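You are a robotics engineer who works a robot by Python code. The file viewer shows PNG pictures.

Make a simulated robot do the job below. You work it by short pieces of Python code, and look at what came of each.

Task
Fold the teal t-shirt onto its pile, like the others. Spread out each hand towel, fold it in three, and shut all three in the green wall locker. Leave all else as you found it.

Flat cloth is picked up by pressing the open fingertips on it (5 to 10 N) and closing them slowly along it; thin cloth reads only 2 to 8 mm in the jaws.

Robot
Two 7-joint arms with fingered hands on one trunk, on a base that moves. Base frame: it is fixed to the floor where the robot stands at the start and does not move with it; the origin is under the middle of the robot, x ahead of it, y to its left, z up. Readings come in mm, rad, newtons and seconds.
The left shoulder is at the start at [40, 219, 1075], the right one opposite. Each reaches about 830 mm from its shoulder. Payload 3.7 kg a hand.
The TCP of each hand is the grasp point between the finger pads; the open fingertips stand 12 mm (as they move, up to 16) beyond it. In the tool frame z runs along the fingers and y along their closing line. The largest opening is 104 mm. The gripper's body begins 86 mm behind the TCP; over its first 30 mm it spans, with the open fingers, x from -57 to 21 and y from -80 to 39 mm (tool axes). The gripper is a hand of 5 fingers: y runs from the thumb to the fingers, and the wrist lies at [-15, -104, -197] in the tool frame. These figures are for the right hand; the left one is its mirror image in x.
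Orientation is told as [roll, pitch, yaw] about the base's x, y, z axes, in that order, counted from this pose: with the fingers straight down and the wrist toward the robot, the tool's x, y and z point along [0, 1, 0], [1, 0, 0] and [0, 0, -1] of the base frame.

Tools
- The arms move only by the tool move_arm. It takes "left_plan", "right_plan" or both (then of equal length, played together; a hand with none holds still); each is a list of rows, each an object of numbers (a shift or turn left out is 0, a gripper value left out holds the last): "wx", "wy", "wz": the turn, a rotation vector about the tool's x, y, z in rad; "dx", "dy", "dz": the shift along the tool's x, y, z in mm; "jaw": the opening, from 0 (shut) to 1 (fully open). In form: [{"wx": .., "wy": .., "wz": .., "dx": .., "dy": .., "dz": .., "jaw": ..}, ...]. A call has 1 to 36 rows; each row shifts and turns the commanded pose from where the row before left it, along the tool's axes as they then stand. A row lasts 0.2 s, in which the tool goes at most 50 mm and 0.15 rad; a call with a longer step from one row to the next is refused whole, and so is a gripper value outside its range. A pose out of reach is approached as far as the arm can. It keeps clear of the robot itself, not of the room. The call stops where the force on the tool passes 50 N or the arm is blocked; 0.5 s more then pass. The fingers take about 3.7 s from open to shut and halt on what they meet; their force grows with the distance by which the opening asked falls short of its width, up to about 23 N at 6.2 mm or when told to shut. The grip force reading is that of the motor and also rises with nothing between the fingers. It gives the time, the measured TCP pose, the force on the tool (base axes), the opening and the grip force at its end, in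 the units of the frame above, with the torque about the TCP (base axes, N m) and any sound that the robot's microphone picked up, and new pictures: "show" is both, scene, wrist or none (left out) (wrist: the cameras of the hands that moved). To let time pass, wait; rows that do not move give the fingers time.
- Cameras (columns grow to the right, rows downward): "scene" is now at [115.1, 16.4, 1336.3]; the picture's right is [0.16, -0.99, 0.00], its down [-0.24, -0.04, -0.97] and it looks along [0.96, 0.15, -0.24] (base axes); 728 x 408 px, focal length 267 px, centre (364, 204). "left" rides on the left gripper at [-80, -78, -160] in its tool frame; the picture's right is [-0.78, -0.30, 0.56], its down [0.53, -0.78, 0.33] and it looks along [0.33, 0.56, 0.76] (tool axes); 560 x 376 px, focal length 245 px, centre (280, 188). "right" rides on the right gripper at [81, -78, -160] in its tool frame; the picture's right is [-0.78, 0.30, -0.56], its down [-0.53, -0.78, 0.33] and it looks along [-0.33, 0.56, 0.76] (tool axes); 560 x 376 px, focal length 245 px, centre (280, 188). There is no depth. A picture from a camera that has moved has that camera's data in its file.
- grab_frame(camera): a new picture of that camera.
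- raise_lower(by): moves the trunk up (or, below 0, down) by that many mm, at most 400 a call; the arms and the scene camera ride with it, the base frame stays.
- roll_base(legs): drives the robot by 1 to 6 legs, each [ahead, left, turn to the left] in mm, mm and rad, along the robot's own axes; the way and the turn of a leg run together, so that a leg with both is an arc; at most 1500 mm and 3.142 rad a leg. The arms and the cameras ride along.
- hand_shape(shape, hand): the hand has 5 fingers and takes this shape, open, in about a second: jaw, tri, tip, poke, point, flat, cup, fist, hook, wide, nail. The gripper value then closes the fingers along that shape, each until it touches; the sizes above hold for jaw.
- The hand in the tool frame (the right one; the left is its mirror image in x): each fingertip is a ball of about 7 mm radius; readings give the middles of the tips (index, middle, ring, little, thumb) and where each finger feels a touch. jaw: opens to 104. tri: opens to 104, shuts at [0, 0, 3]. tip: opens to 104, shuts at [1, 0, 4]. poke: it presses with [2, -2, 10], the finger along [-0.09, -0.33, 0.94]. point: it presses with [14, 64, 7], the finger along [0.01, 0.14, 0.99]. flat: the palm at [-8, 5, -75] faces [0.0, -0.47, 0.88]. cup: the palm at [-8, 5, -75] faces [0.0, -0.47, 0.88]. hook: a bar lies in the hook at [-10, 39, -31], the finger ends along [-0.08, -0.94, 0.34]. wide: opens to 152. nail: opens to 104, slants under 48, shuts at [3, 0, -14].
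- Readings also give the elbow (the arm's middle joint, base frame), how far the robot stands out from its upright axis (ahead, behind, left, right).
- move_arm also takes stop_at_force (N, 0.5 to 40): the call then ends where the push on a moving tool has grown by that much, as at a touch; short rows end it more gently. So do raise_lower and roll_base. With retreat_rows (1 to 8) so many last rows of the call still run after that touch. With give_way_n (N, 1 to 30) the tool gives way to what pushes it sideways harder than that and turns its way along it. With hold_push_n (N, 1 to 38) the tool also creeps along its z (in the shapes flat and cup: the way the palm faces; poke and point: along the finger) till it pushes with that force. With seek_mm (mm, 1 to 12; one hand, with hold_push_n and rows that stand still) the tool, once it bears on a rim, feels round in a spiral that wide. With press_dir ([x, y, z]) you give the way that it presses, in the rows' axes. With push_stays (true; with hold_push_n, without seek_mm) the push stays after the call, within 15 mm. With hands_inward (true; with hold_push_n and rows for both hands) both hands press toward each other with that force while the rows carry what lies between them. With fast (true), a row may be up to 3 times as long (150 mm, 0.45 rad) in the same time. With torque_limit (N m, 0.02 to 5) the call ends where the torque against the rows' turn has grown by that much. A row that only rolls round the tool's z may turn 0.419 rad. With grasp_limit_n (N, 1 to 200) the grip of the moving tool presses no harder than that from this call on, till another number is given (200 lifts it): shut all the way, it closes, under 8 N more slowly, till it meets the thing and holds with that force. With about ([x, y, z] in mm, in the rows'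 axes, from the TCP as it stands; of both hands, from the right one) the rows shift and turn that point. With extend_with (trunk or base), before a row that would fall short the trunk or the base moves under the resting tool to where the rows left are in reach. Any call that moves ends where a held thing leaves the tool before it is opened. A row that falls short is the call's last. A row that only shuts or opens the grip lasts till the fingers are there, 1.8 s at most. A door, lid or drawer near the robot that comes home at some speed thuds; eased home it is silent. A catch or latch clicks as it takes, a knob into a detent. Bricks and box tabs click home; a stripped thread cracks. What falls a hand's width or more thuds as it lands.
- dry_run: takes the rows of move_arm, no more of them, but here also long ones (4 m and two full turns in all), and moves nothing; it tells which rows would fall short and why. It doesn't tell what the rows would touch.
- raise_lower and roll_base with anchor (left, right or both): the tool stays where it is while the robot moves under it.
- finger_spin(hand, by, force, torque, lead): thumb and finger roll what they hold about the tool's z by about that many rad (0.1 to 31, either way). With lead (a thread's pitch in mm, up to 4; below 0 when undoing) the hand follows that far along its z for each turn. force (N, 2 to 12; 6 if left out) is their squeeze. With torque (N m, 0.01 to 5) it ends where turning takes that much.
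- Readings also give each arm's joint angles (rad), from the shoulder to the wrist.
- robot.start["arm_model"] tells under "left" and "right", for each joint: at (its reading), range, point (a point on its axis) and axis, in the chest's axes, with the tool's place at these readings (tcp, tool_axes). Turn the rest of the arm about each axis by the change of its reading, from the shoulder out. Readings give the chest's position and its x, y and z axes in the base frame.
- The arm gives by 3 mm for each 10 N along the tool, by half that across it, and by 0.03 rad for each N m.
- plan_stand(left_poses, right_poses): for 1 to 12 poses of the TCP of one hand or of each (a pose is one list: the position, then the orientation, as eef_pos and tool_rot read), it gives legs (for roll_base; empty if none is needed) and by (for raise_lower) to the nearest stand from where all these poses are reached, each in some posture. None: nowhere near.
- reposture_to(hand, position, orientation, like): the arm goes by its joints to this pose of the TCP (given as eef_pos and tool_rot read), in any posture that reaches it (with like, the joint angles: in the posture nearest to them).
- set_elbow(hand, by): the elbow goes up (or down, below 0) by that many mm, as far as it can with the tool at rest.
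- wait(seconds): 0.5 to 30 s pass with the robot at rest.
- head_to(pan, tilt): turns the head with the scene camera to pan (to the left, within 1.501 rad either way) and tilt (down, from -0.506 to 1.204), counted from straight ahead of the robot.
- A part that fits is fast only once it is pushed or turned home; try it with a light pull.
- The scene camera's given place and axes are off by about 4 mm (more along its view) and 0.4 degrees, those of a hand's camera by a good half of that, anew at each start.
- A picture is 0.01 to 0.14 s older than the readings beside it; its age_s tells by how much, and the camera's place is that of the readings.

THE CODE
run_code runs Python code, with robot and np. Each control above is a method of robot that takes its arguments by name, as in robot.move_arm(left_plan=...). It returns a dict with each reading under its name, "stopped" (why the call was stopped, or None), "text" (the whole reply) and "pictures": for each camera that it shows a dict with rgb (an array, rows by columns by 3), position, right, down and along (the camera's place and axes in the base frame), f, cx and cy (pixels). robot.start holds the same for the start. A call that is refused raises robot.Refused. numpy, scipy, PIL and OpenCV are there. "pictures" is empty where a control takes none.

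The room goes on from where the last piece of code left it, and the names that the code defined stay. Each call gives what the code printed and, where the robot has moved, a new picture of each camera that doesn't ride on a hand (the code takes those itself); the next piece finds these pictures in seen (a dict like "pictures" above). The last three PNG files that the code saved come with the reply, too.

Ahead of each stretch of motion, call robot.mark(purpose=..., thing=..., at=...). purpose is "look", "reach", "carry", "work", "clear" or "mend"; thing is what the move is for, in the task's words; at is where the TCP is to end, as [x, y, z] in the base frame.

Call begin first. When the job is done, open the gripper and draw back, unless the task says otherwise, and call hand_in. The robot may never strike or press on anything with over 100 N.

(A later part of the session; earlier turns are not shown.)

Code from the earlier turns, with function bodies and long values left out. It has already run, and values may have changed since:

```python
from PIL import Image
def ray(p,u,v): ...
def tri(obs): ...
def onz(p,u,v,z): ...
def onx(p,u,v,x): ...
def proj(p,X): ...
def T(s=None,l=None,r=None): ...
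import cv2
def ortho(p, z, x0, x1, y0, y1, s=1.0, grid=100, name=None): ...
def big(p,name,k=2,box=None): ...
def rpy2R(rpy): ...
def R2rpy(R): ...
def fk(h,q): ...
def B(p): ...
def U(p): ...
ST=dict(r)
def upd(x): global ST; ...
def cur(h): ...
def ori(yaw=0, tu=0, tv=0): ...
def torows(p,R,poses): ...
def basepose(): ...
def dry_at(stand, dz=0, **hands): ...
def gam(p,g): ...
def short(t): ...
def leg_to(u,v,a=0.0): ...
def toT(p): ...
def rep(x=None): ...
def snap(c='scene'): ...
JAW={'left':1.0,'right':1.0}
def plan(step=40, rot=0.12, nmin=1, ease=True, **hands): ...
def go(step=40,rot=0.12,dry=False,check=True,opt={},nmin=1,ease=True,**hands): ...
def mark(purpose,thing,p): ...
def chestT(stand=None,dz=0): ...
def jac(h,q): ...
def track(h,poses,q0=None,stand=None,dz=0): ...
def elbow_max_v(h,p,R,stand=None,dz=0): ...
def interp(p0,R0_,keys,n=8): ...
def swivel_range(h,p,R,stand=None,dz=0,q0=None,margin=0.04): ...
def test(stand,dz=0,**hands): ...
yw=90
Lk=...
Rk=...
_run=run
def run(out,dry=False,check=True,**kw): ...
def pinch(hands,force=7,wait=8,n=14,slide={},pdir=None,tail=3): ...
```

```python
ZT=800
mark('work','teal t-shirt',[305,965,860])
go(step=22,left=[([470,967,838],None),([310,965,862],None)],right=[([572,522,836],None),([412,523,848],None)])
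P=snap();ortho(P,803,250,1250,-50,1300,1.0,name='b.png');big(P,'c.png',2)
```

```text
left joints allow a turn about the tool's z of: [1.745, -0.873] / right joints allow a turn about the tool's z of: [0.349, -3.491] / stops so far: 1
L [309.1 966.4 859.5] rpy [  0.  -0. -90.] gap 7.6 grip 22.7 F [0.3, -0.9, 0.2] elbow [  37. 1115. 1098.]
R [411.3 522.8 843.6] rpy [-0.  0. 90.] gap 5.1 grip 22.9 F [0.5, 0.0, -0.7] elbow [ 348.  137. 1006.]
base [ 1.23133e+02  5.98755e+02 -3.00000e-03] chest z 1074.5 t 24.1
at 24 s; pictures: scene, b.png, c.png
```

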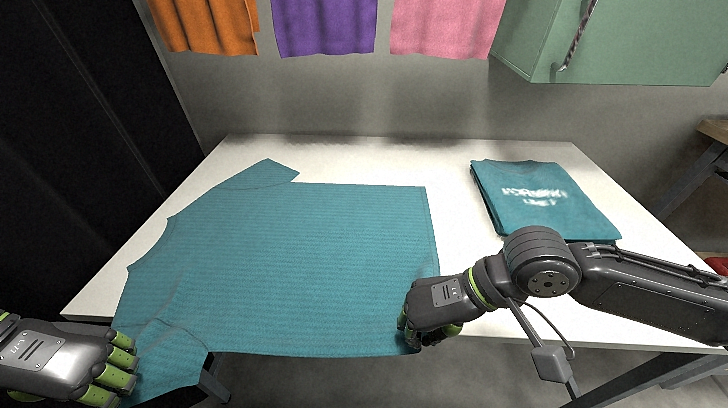

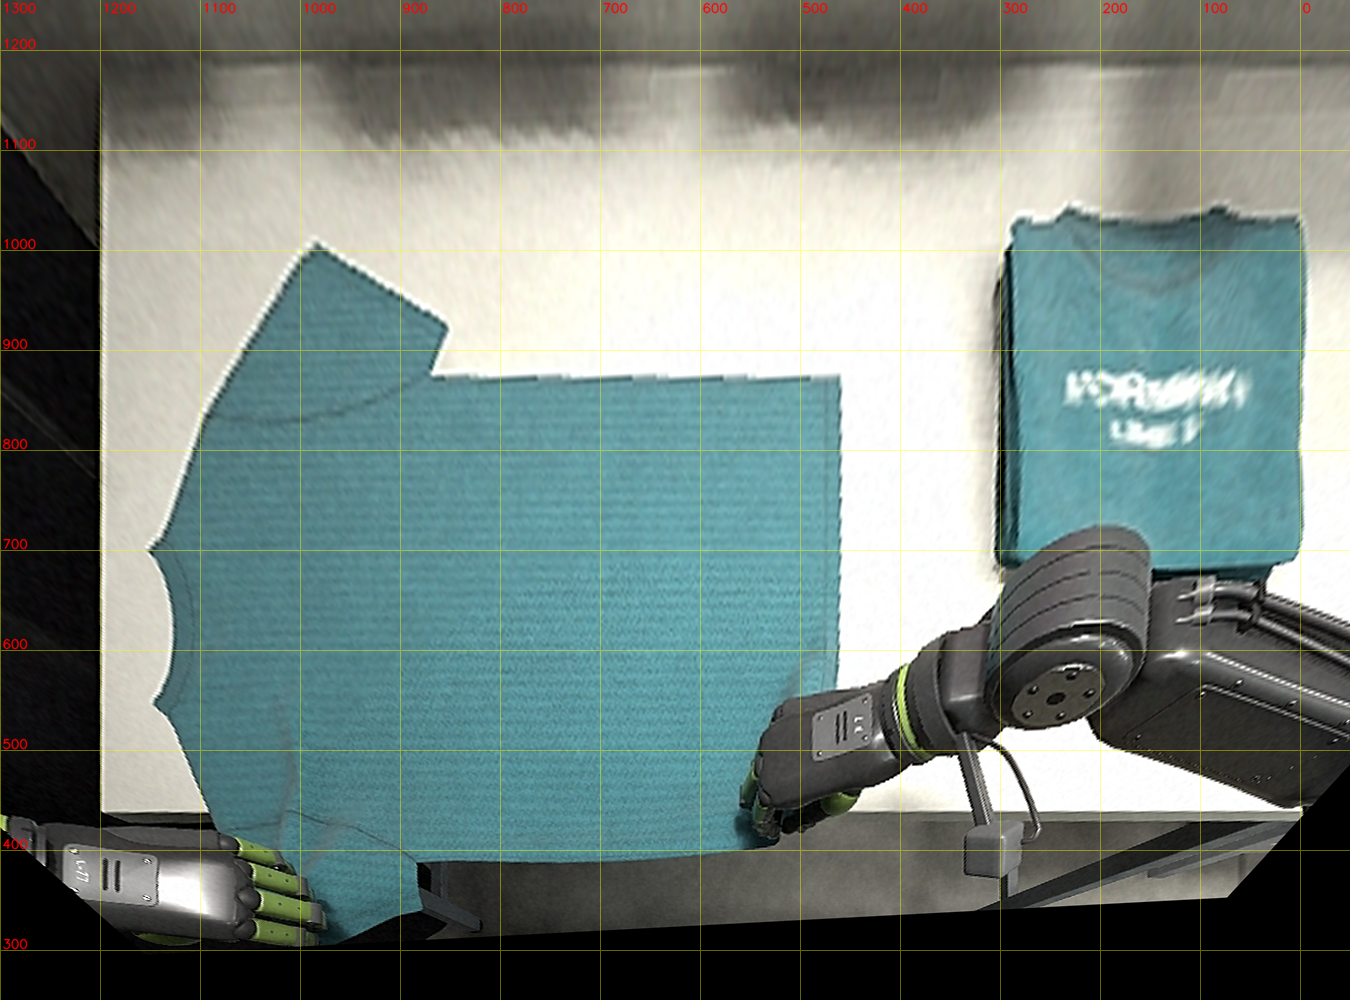

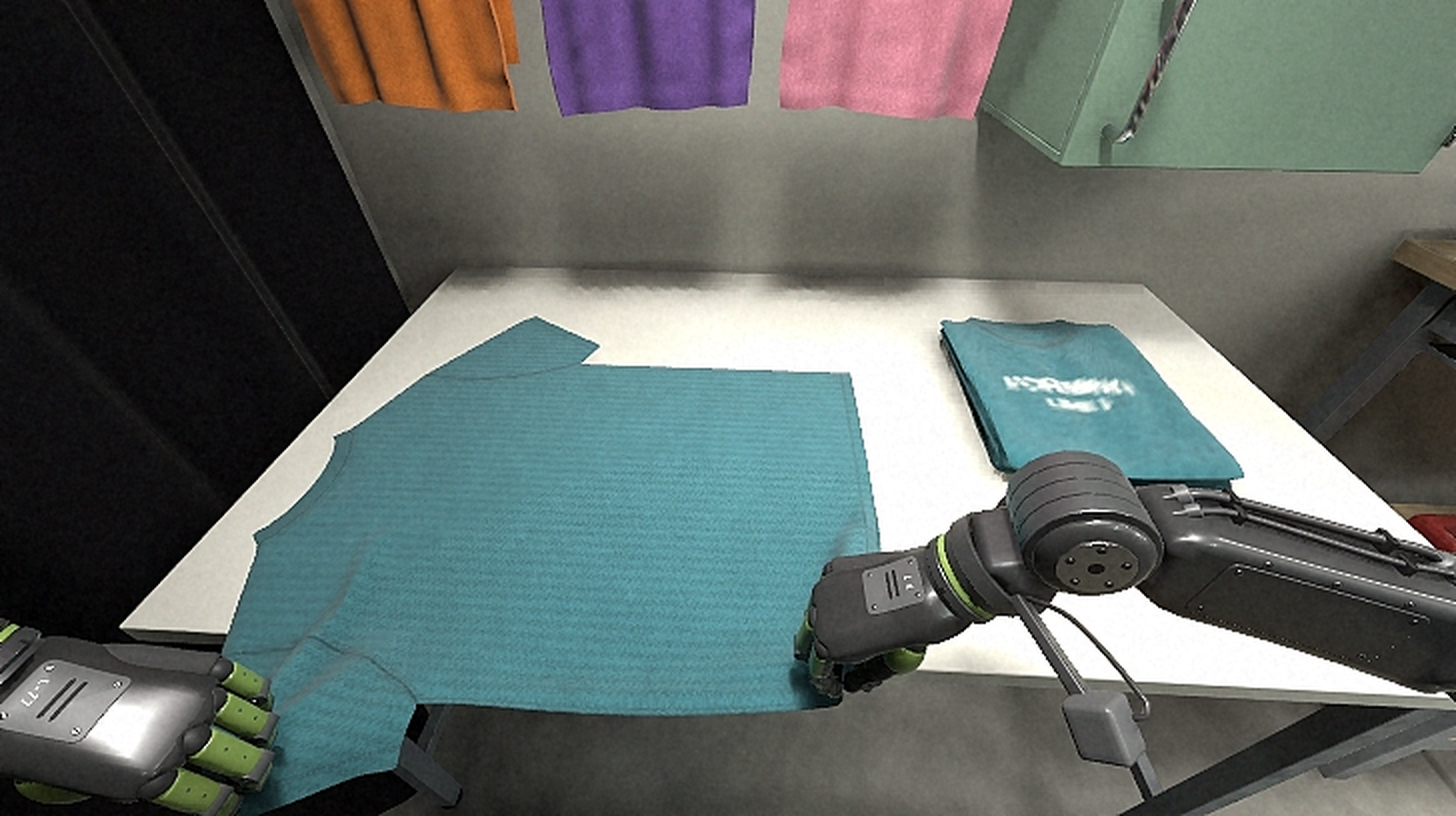

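```python
def arc(u0,r,v,yaw,angs,tilt,sg=1,z0=814,k=0.86,zend=40):
    ks=[]
    for a,t in zip(angs,tilt):
        a_=np.radians(a)
        ks.append(([u0-sg*r*np.cos(a_),v,max(z0+k*r*np.sin(a_),z0+zend-10)],ori(yaw,t)))
    return ks
angs=[45,70,95,120,145,168];tl=[10,0,-15,-30,-45,-55]
Lk=arc(488,184,967,-90,angs,tl);Rk=arc(488,84,522,90,angs,tl)
for k in Lk+Rk: print(np.round(k[0]))
test((123,599,0),left=Lk[:3],right=Rk[:3])
test((123,599,0),left=Lk,right=Rk)
for st in ((250,610,-0.2),(250,610,-0.1),(270,610,-0.15)):
    test(st,left=Lk[2:],right=Rk[2:])
```

```text
[358. 967. 926.]
[425. 967. 963.]
[504. 967. 972.]
[580. 967. 951.]
[639. 967. 905.]
[668. 967. 847.]
[429. 522. 865.]
[459. 522. 882.]
[495. 522. 886.]
[530. 522. 877.]
[557. 522. 855.]
[570. 522. 844.]
(123, 599, 0) 0 worst elbow 1136 every row is in reach
(123, 599, 0) 0 worst elbow 1136 left hand would fall short: row 5, 6 (row 5: joint 6 at its end (1 is at the shoulder); short by 70.0 mm and 0.262 rad; no clear posture reaches the last pose from here; it does with the base 200.0 mm
(250, 610, -0.2) 0 worst elbow 1135 every row is in reach
(250, 610, -0.1) 0 worst elbow 1142 left hand would fall short: row 4 (row 4: joint 5, 6 at its end (1 is at the shoulder); short by 11.0 mm and 0.035 rad; no clear posture reaches the last pose from here; it does with the base 100.0 mm
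(270, 610, -0.15) 0 worst elbow 1139 every row is in reach
at 24 s; pictures: scene
```

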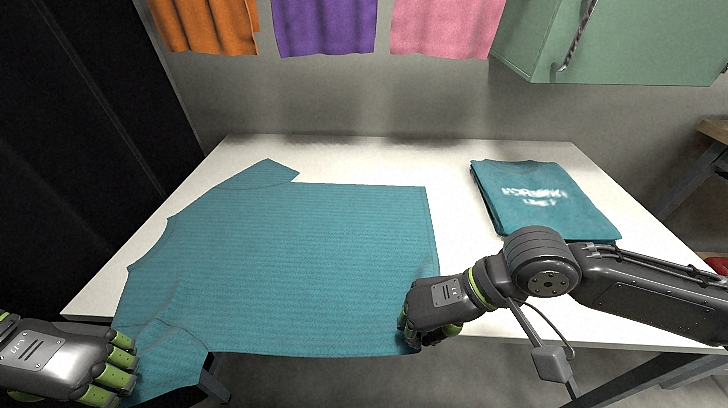

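```python
mark('work','teal t-shirt',[668,967,847])
go(step=25,left=Lk[:3],right=Rk[:3])
x=rep(robot.roll_base(legs=[leg_to(255,608,-0.2)],anchor='both'))
P=snap();big(P,'c.png',2);big(snap('left'),'a.png',2);big(snap('right'),'b.png',2)
```

```text
left joints allow a turn about the tool's z of: [0.349, -3.84] / right joints allow a turn about the tool's z of: [3.84, -2.618] / stops so far: 1
L [505.1 965.5 970.6] rpy [-15.   0. -90.] gap 7.6 grip 23.1 F [-0.1, -0.5, 0.4] elbow [ 291. 1113. 1075.]
R [496.9 522.6 885.3] rpy [15. -0. 90.] gap 5.1 grip 22.5 F [0.2, 0.2, -0.2] elbow [ 397.  180. 1018.]
base [ 1.23133e+02  5.98755e+02 -3.00000e-03] chest z 1074.3 t 27.5
    stops so far: 1
L [507.3 965.4 970.5] rpy [-15.   0. -90.] gap 7.6 grip 23.0 F [0.0, -0.9, 0.2] elbow [ 295. 1136. 1089.]
R [497.3 521.  885.8] rpy [15.  0. 90.] gap 5.1 grip 22.9 F [0.1, 0.4, 0.0] elbow [ 450.  152. 1013.]
base [ 2.52207e+02  6.11889e+02 -1.95000e-01] chest z 1075.5 t 30.8
at 32 s; pictures: scene, c.png, a.png, b.png
```

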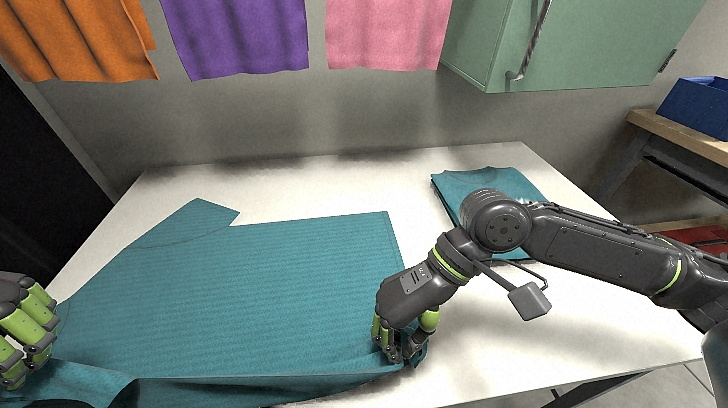

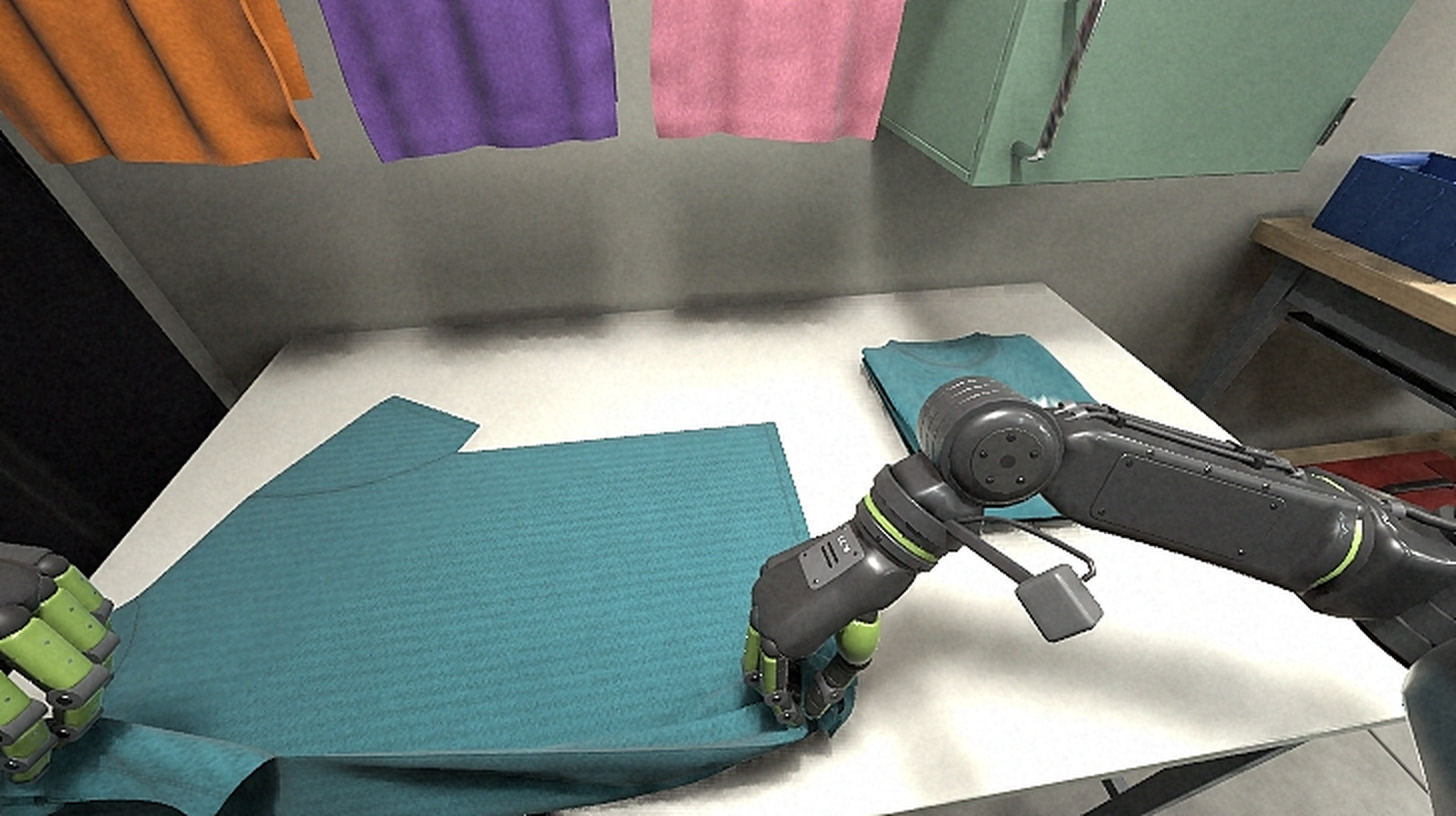

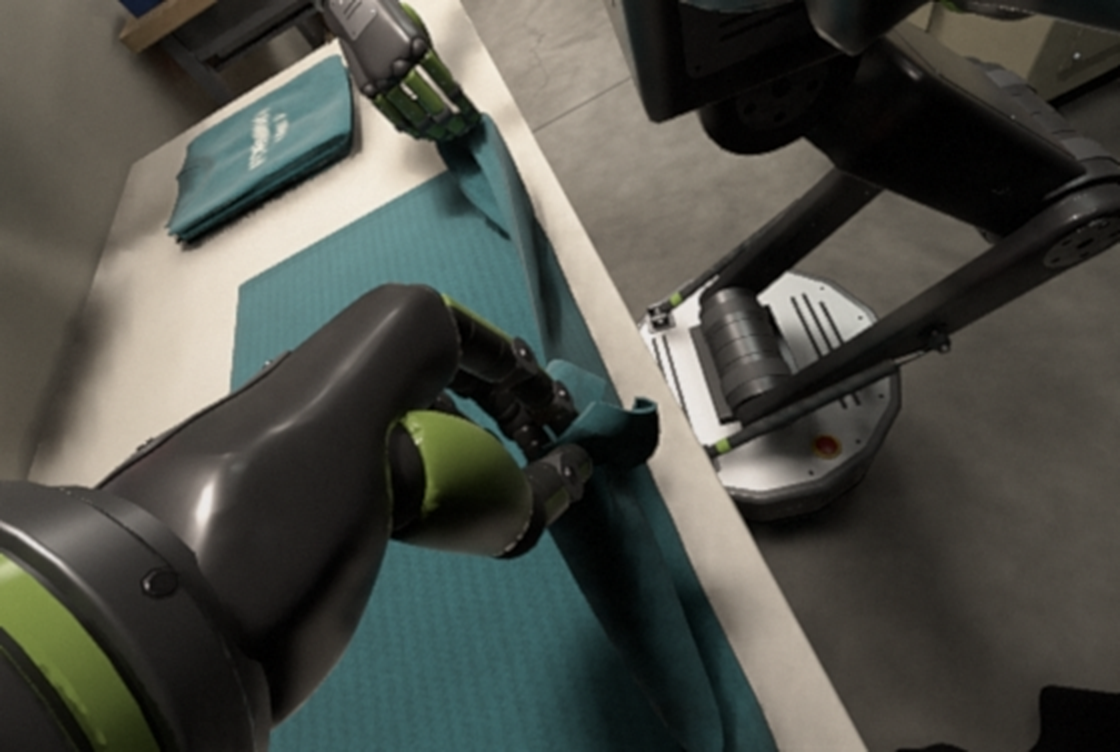

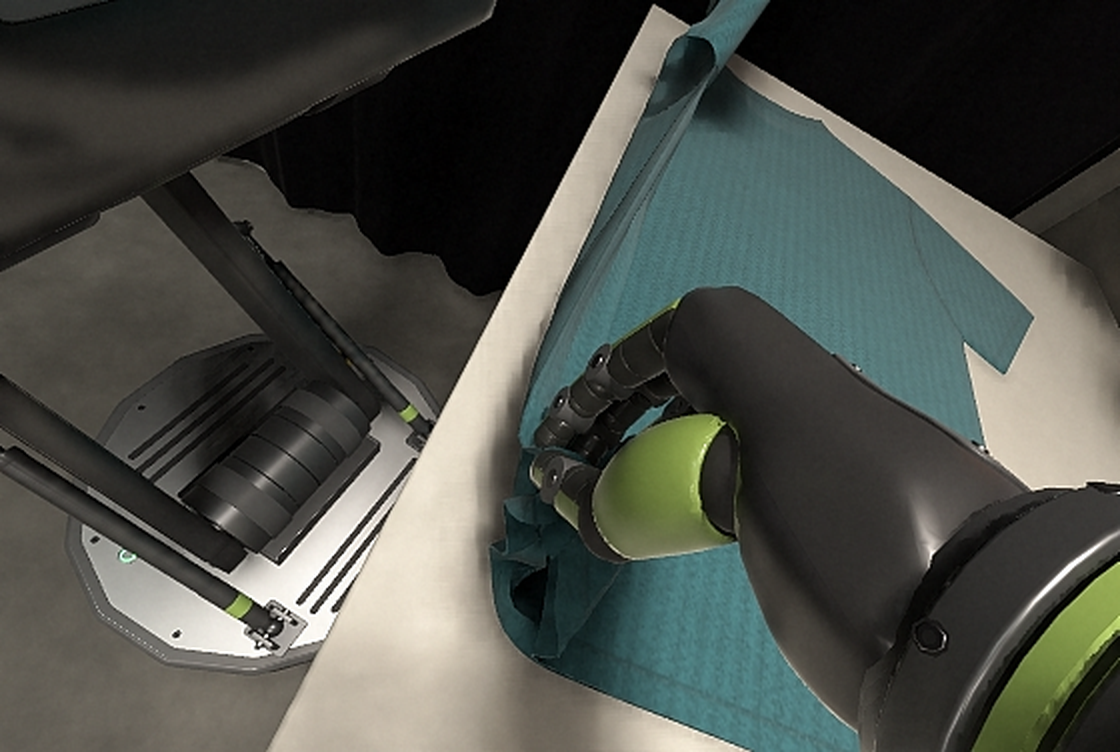

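```python
go(step=22,rot=0.1,left=Lk[3:],right=Rk[3:])
P=snap();big(P,'c.png',2);ortho(P,806,380,1100,300,1300,1.4,name='a.png');big(snap('right'),'b.png',2)
```

```text
left joints allow a turn about the tool's z of: [0.0, -3.142] / right joints allow a turn about the tool's z of: [3.142, -0.698] / stops so far: 1
L [666.9 966.6 847. ] rpy [-55.   0. -90.] gap 7.0 grip 23.4 F [0.1, -0.7, 0.4] elbow [ 569. 1037. 1070.]
R [570.4 521.9 844.3] rpy [55. -0. 90.] gap 5.1 grip 23.5 F [0.3, 0.2, -0.4] elbow [505. 238. 964.]
base [ 2.52007e+02  6.11897e+02 -1.95000e-01] chest z 1075.2 t 39.2
at 41 s; pictures: scene, c.png, a.png, b.png
```

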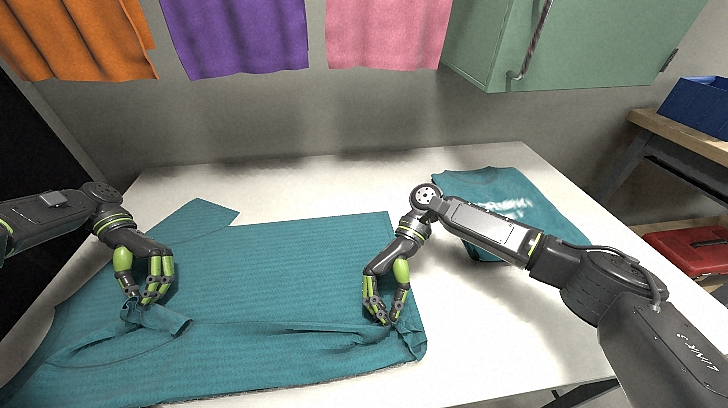

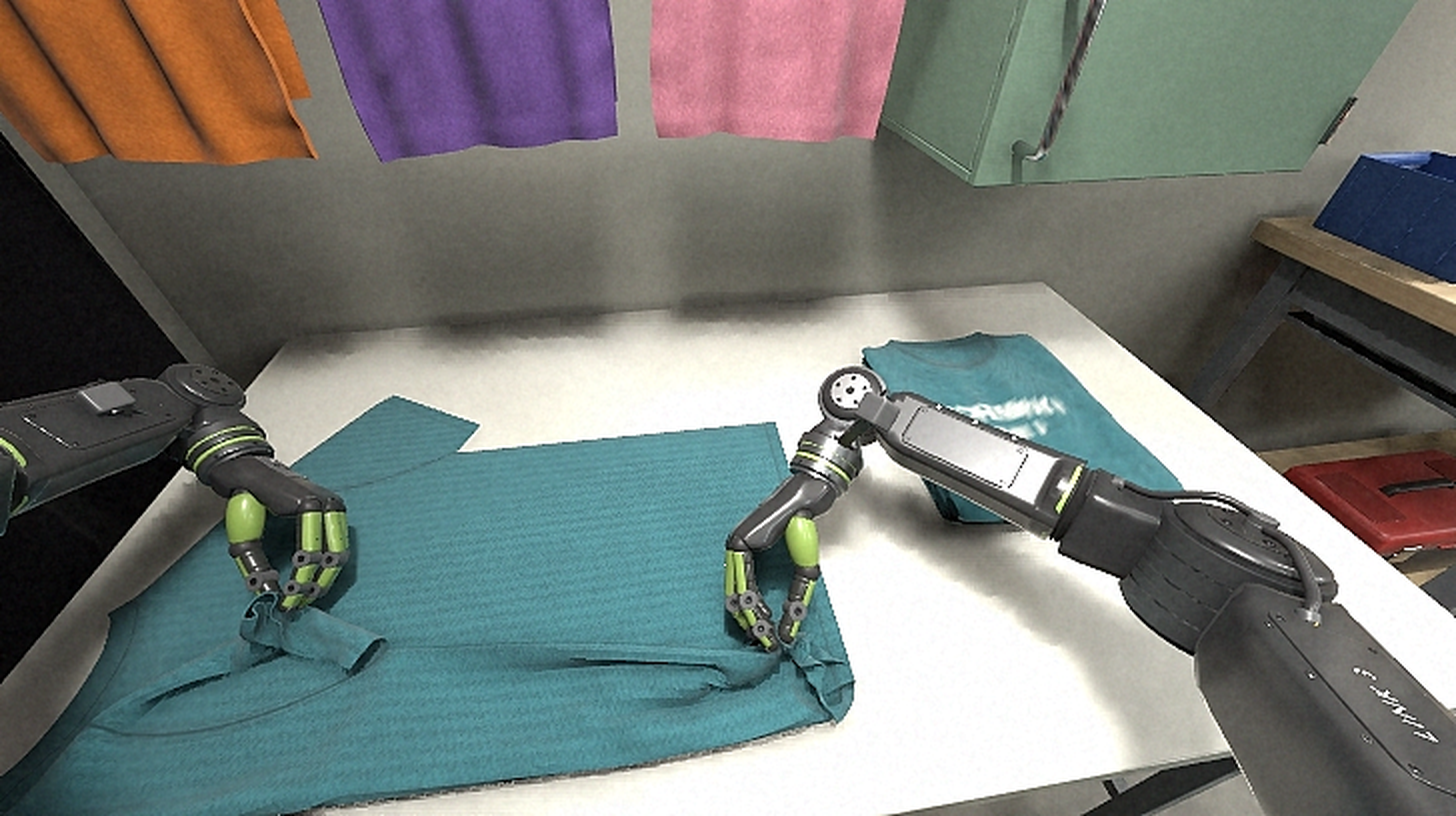

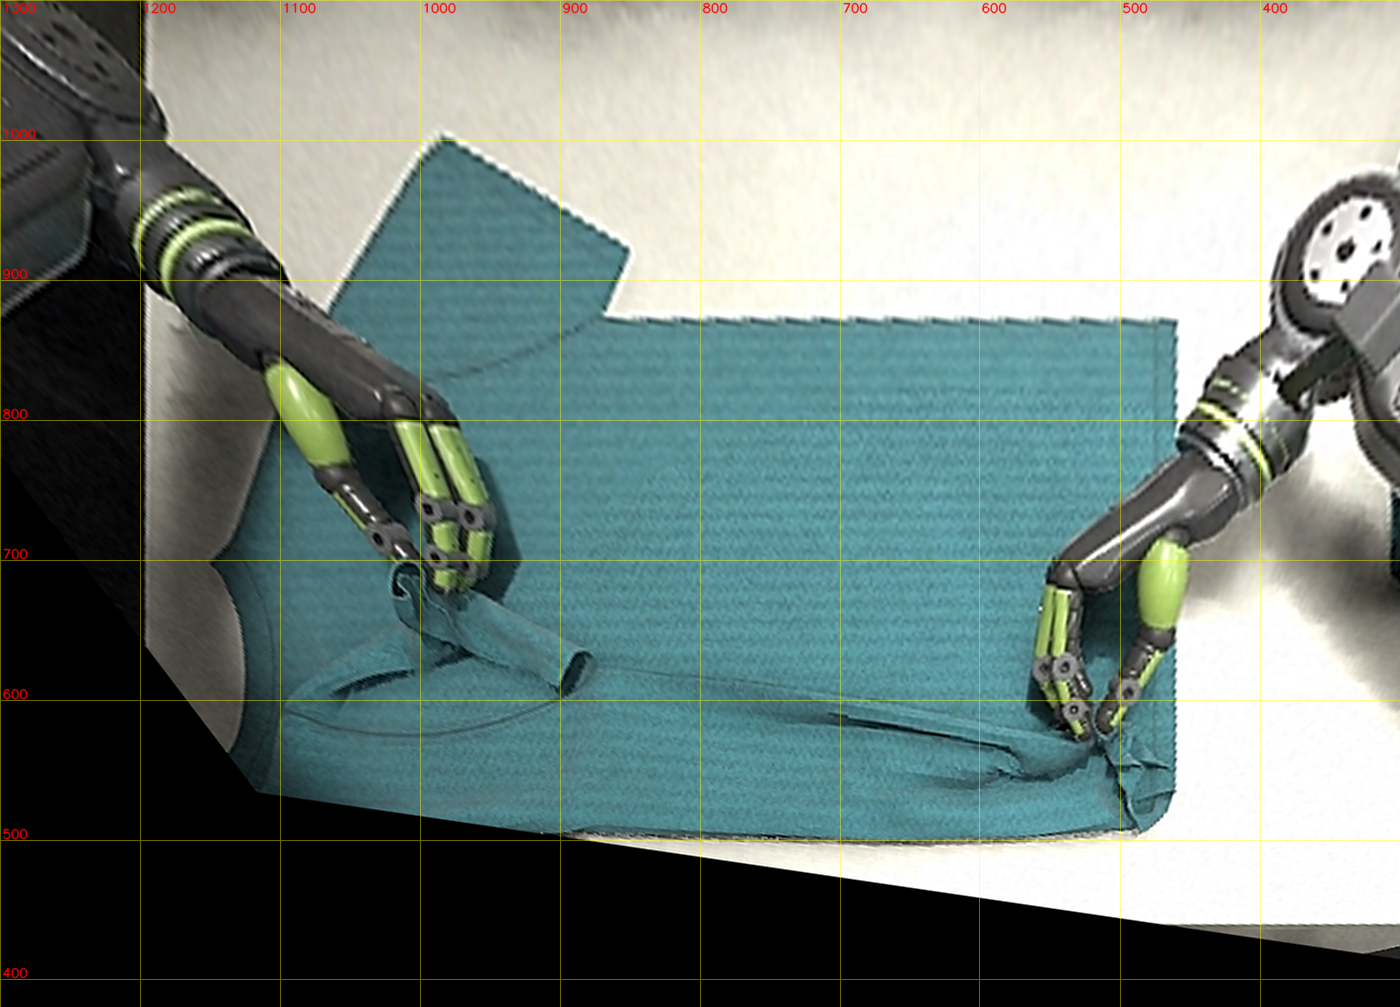

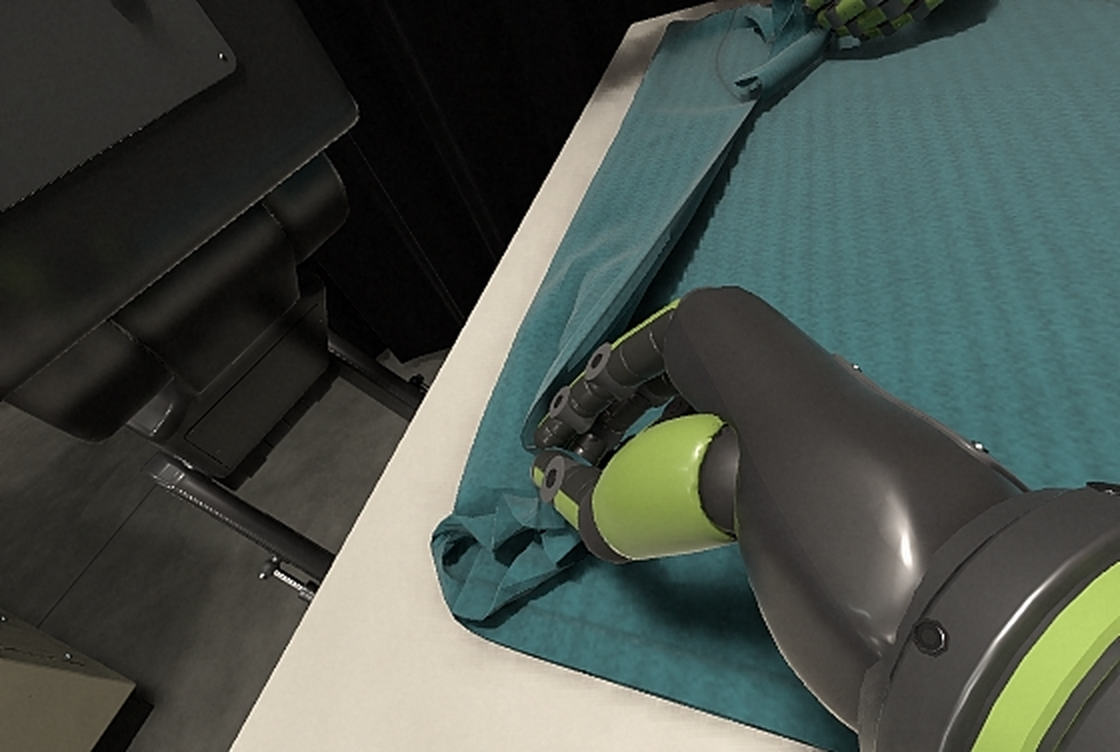

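```python
mark('clear','teal t-shirt',[760,968,930])
go(step=10,nmin=8,ease=False,left=[([672,967,845],None,0.5)],right=[([574,500,843],None,0.5)])
go(step=35,rot=0.13,left=[([700,967,890],ori(-90,-40),0.55),([800,968,940],ori(-90,10),0.55)],right=[([605,498,885],ori(90,-40),0.55),([720,498,930],ori(90,10),0.55)])
P=snap();big(P,'c.png',2);ortho(P,806,380,1100,300,1300,1.4,name='a.png');big(snap('right'),'b.png',2)
```

```text
left joints allow a turn about the tool's z of: [0.0, -3.142] / right joints allow a turn about the tool's z of: [3.142, -0.698] / stops so far: 1
L [671.8 968.1 845.4] rpy [-55.   0. -90.] gap 50.9 grip 0.0 F [0.4, -0.3, 0.5] elbow [ 577. 1026. 1074.]
R [574.1 500.1 843.1] rpy [55. -0. 90.] gap 50.7 grip 0.1 F [0.6, 0.0, -0.2] elbow [500. 228. 966.]
base [ 2.52007e+02  6.11897e+02 -1.95000e-01] chest z 1075.1 t 43.3
    left joints allow a turn about the tool's z of: [1.745, -4.014] / right joints allow a turn about the tool's z of: [3.491, -2.269] / stops so far: 1
L [800.4 968.1 939.6] rpy [ 10.  -0. -90.] gap 56.4 grip 0.0 F [-0.1, -0.3, 0.3] elbow [ 489. 1098. 1109.]
R [720.2 498.3 929.3] rpy [-10.   0.  90.] gap 56.8 grip 0.1 F [0.3, -0.1, -0.6] elbow [ 499.  195. 1045.]
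base [ 2.52007e+02  6.11897e+02 -1.95000e-01] chest z 1076.3 t 45.9
at 46 s; pictures: scene, c.png, a.png, b.png
```

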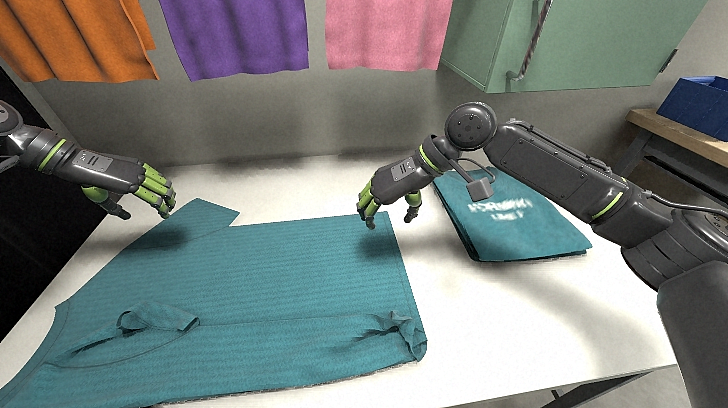

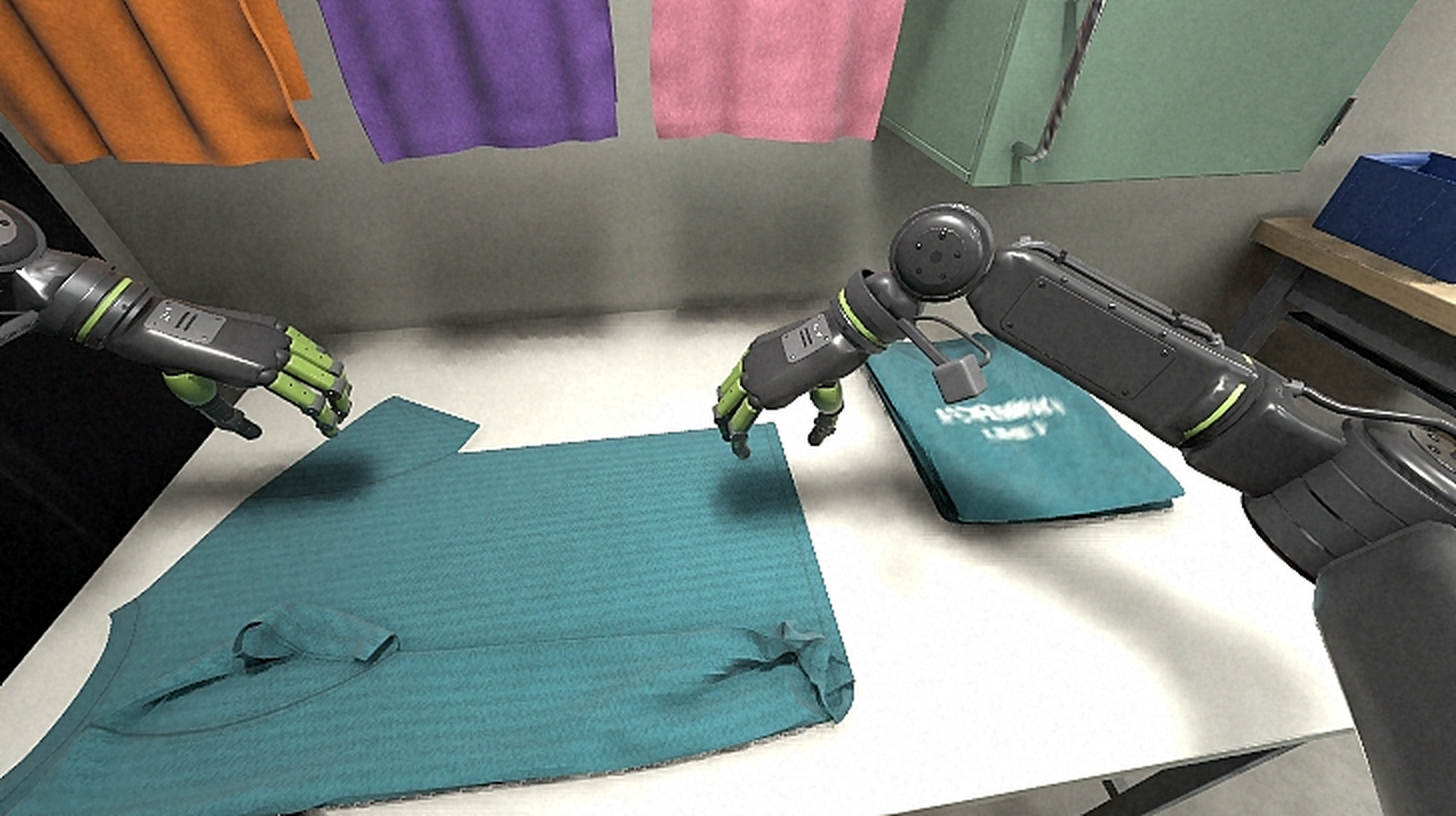

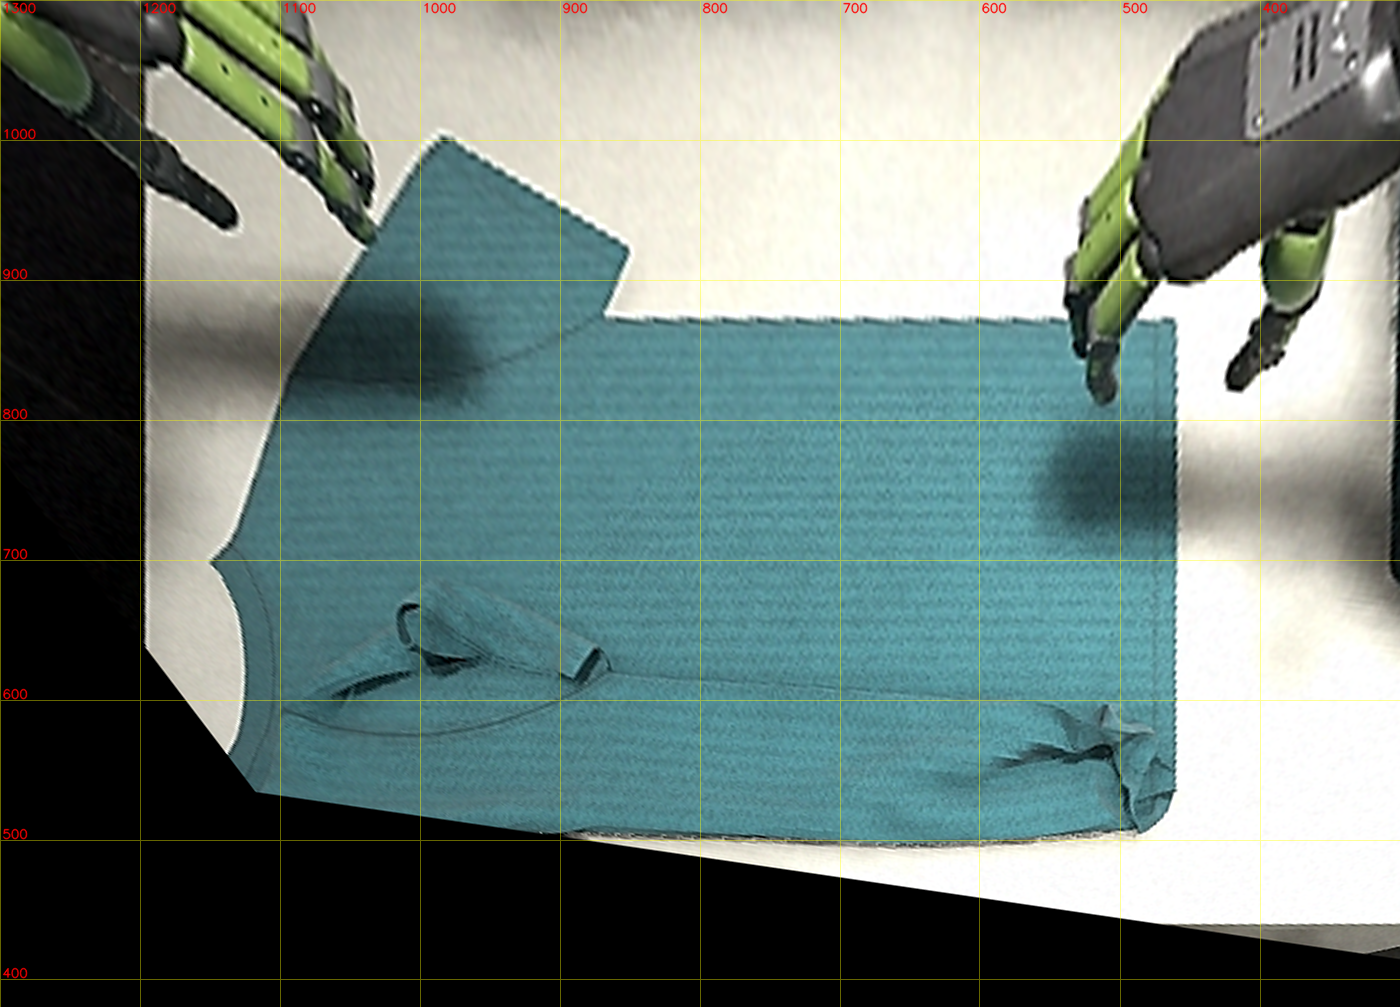

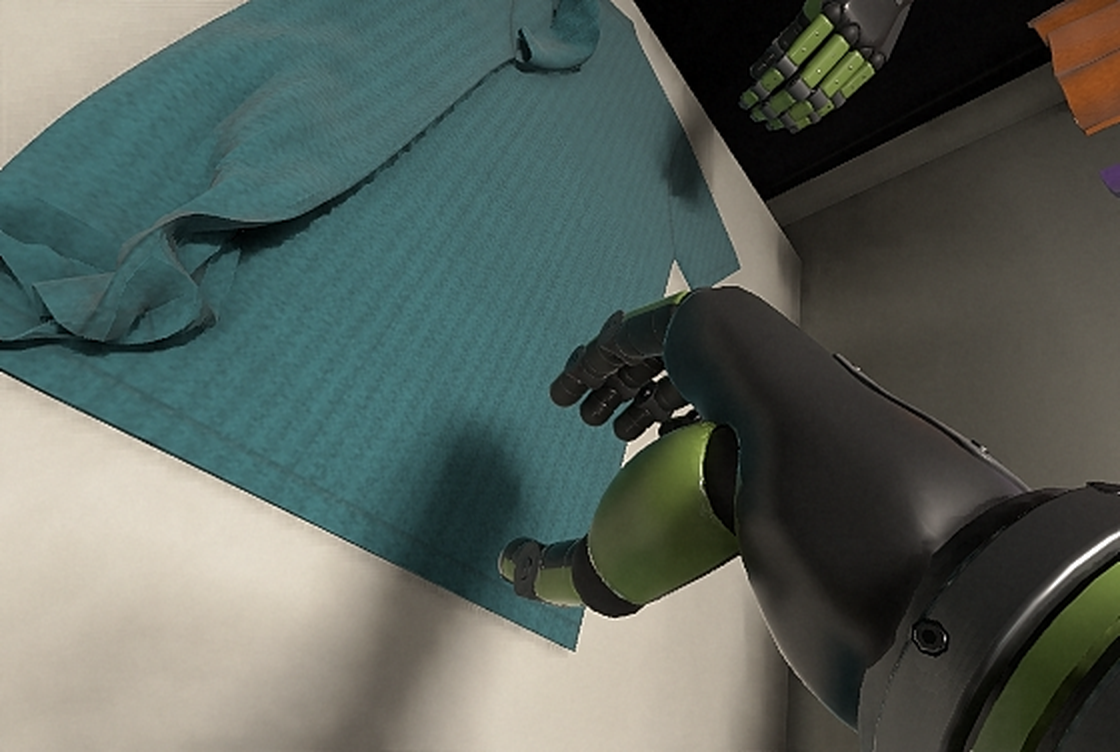

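```python
n_=np.array([0.857,-0.515,0]);C=np.array([982,952,0.])
pl=C-33*n_+[0,0,824];pr=np.array([841,484,824.])
Lk=[(pl+[0,0,35],ori(-31),0.36),(pl,ori(-31),0.35)];Rk=[(pr+[0,0,35],ori(0),0.36),(pr,ori(0),0.35)]
mark('reach','teal t-shirt',pl)
go(step=35,rot=0.13,left=Lk,right=Rk)
def tipsT(h):
    p,R=cur(h);return np.array([p+R@np.array(t) for t in ST[h+'_fingertips']])
def handview(h,z,name,half=110,s=3.5):
    P=snap(h);p,R=cur(h);x0,x1,y0,y1=p[0]-half,p[0]+half,p[1]-half,p[1]+half
    im=ortho(P,z,x0,x1,y0,y1,s,grid=20)
    for t in tipsT(h): cv2.circle(im,(int((y1-t[1])*s),int((x1-t[0])*s)),int(7*s),(255,60,255),1,cv2.LINE_AA)
    if name: Image.fromarray(im).save(name)
    return im
Image.fromarray(np.hstack([handview('left',804,None),handview('right',804,None)])).save('a.png')
```

```text
left joints allow a turn about the tool's z of: [0.349, -0.524] / right joints allow a turn about the tool's z of: [1.571, -1.571] / stops so far: 1
L [953.9 969.5 824.9] rpy [  0.  -0. -31.] gap 38.4 grip 0.0 F [0.2, 0.1, 0.0] elbow [ 581. 1022. 1084.]
R [841.4 484.4 823.9] rpy [ 0. -0.  0.] gap 38.0 grip 0.2 F [0.0, -0.3, -0.1] elbow [ 533.  255. 1023.]
base [ 2.52007e+02  6.11897e+02 -1.95000e-01] chest z 1075.3 t 49.5
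at 49 s; pictures: scene, a.png
```

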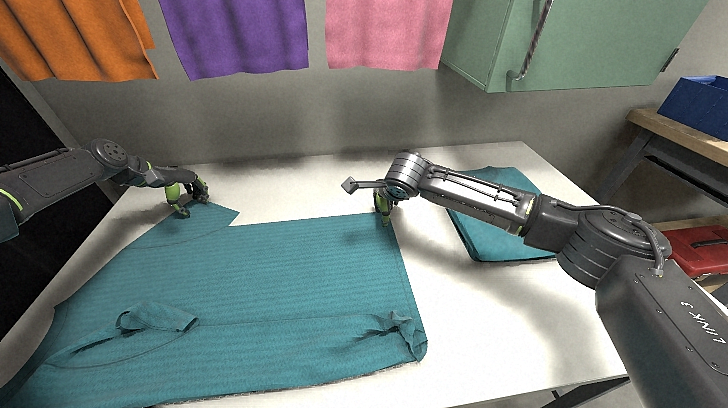

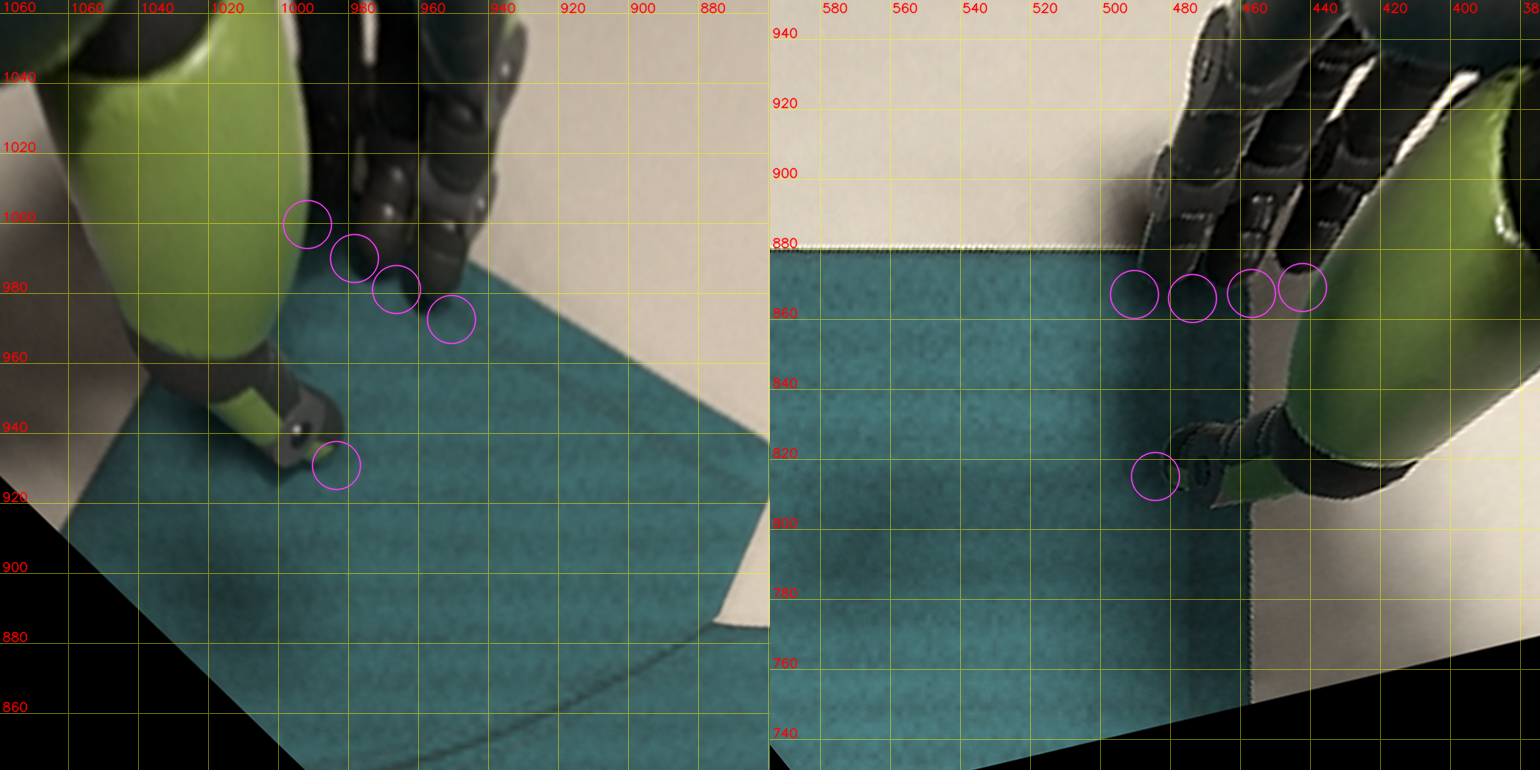

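```python
def pinch(hands,force=7,wait=6,n=10,slide={},pre={},pdir=None,tail=3):
    rows={}
    for h in hands:
        j0=JAW[h];s=slide.get(h,0.0);R=cur(h)[1]
        d=R.T@np.array(pre.get(h,[0,0,0]),float)
        first=[dict(jaw=j0,dx=float(d[0]),dy=float(d[1]),dz=float(d[2]))]
        rows[h+'_plan']=first+[dict(jaw=j0)]*(wait-1)+[dict(jaw=float(j0*(1-(i+1)/n)),dy=float(s/n)) for i in range(n)]+[dict(jaw=0.0)]*tail
    kw={} if pdir is None else dict(press_dir=[float(a) for a in pdir])
    x=robot.move_arm(**rows,hold_push_n=force,**kw)
    for h in hands: JAW[h]=0.0
    return rep(x)
x=pinch(['left','right'],wait=8,n=10,slide={'left':-15,'right':-15},pre={'left':8*n_,'right':[7,-3,0]})
big(snap('left'),'a.png',2);big(snap('right'),'b.png',2)
```

```text
left_mean force: [1.48, -1.17, 7.44] / right_mean force: [1.73, 0.64, 8.07] / left joints allow a turn about the tool's z of: [0.349, -0.349] / right joints allow a turn about the tool's z of: [1.571, -1.571] / stops so far: 1
L [949.2 970.8 816.3] rpy [  0.  -1. -31.] gap 7.0 grip 23.0 F [1.5, -1.1, 6.9] elbow [ 578. 1026. 1078.]
R [834.3 483.  813.3] rpy [ 0. -1.  0.] gap 5.1 grip 22.9 F [1.4, 0.9, 7.9] elbow [ 529.  249. 1014.]
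base [ 2.52007e+02  6.11897e+02 -1.95000e-01] chest z 1075.4 t 54.1
at 54 s; pictures: scene, a.png, b.png
```

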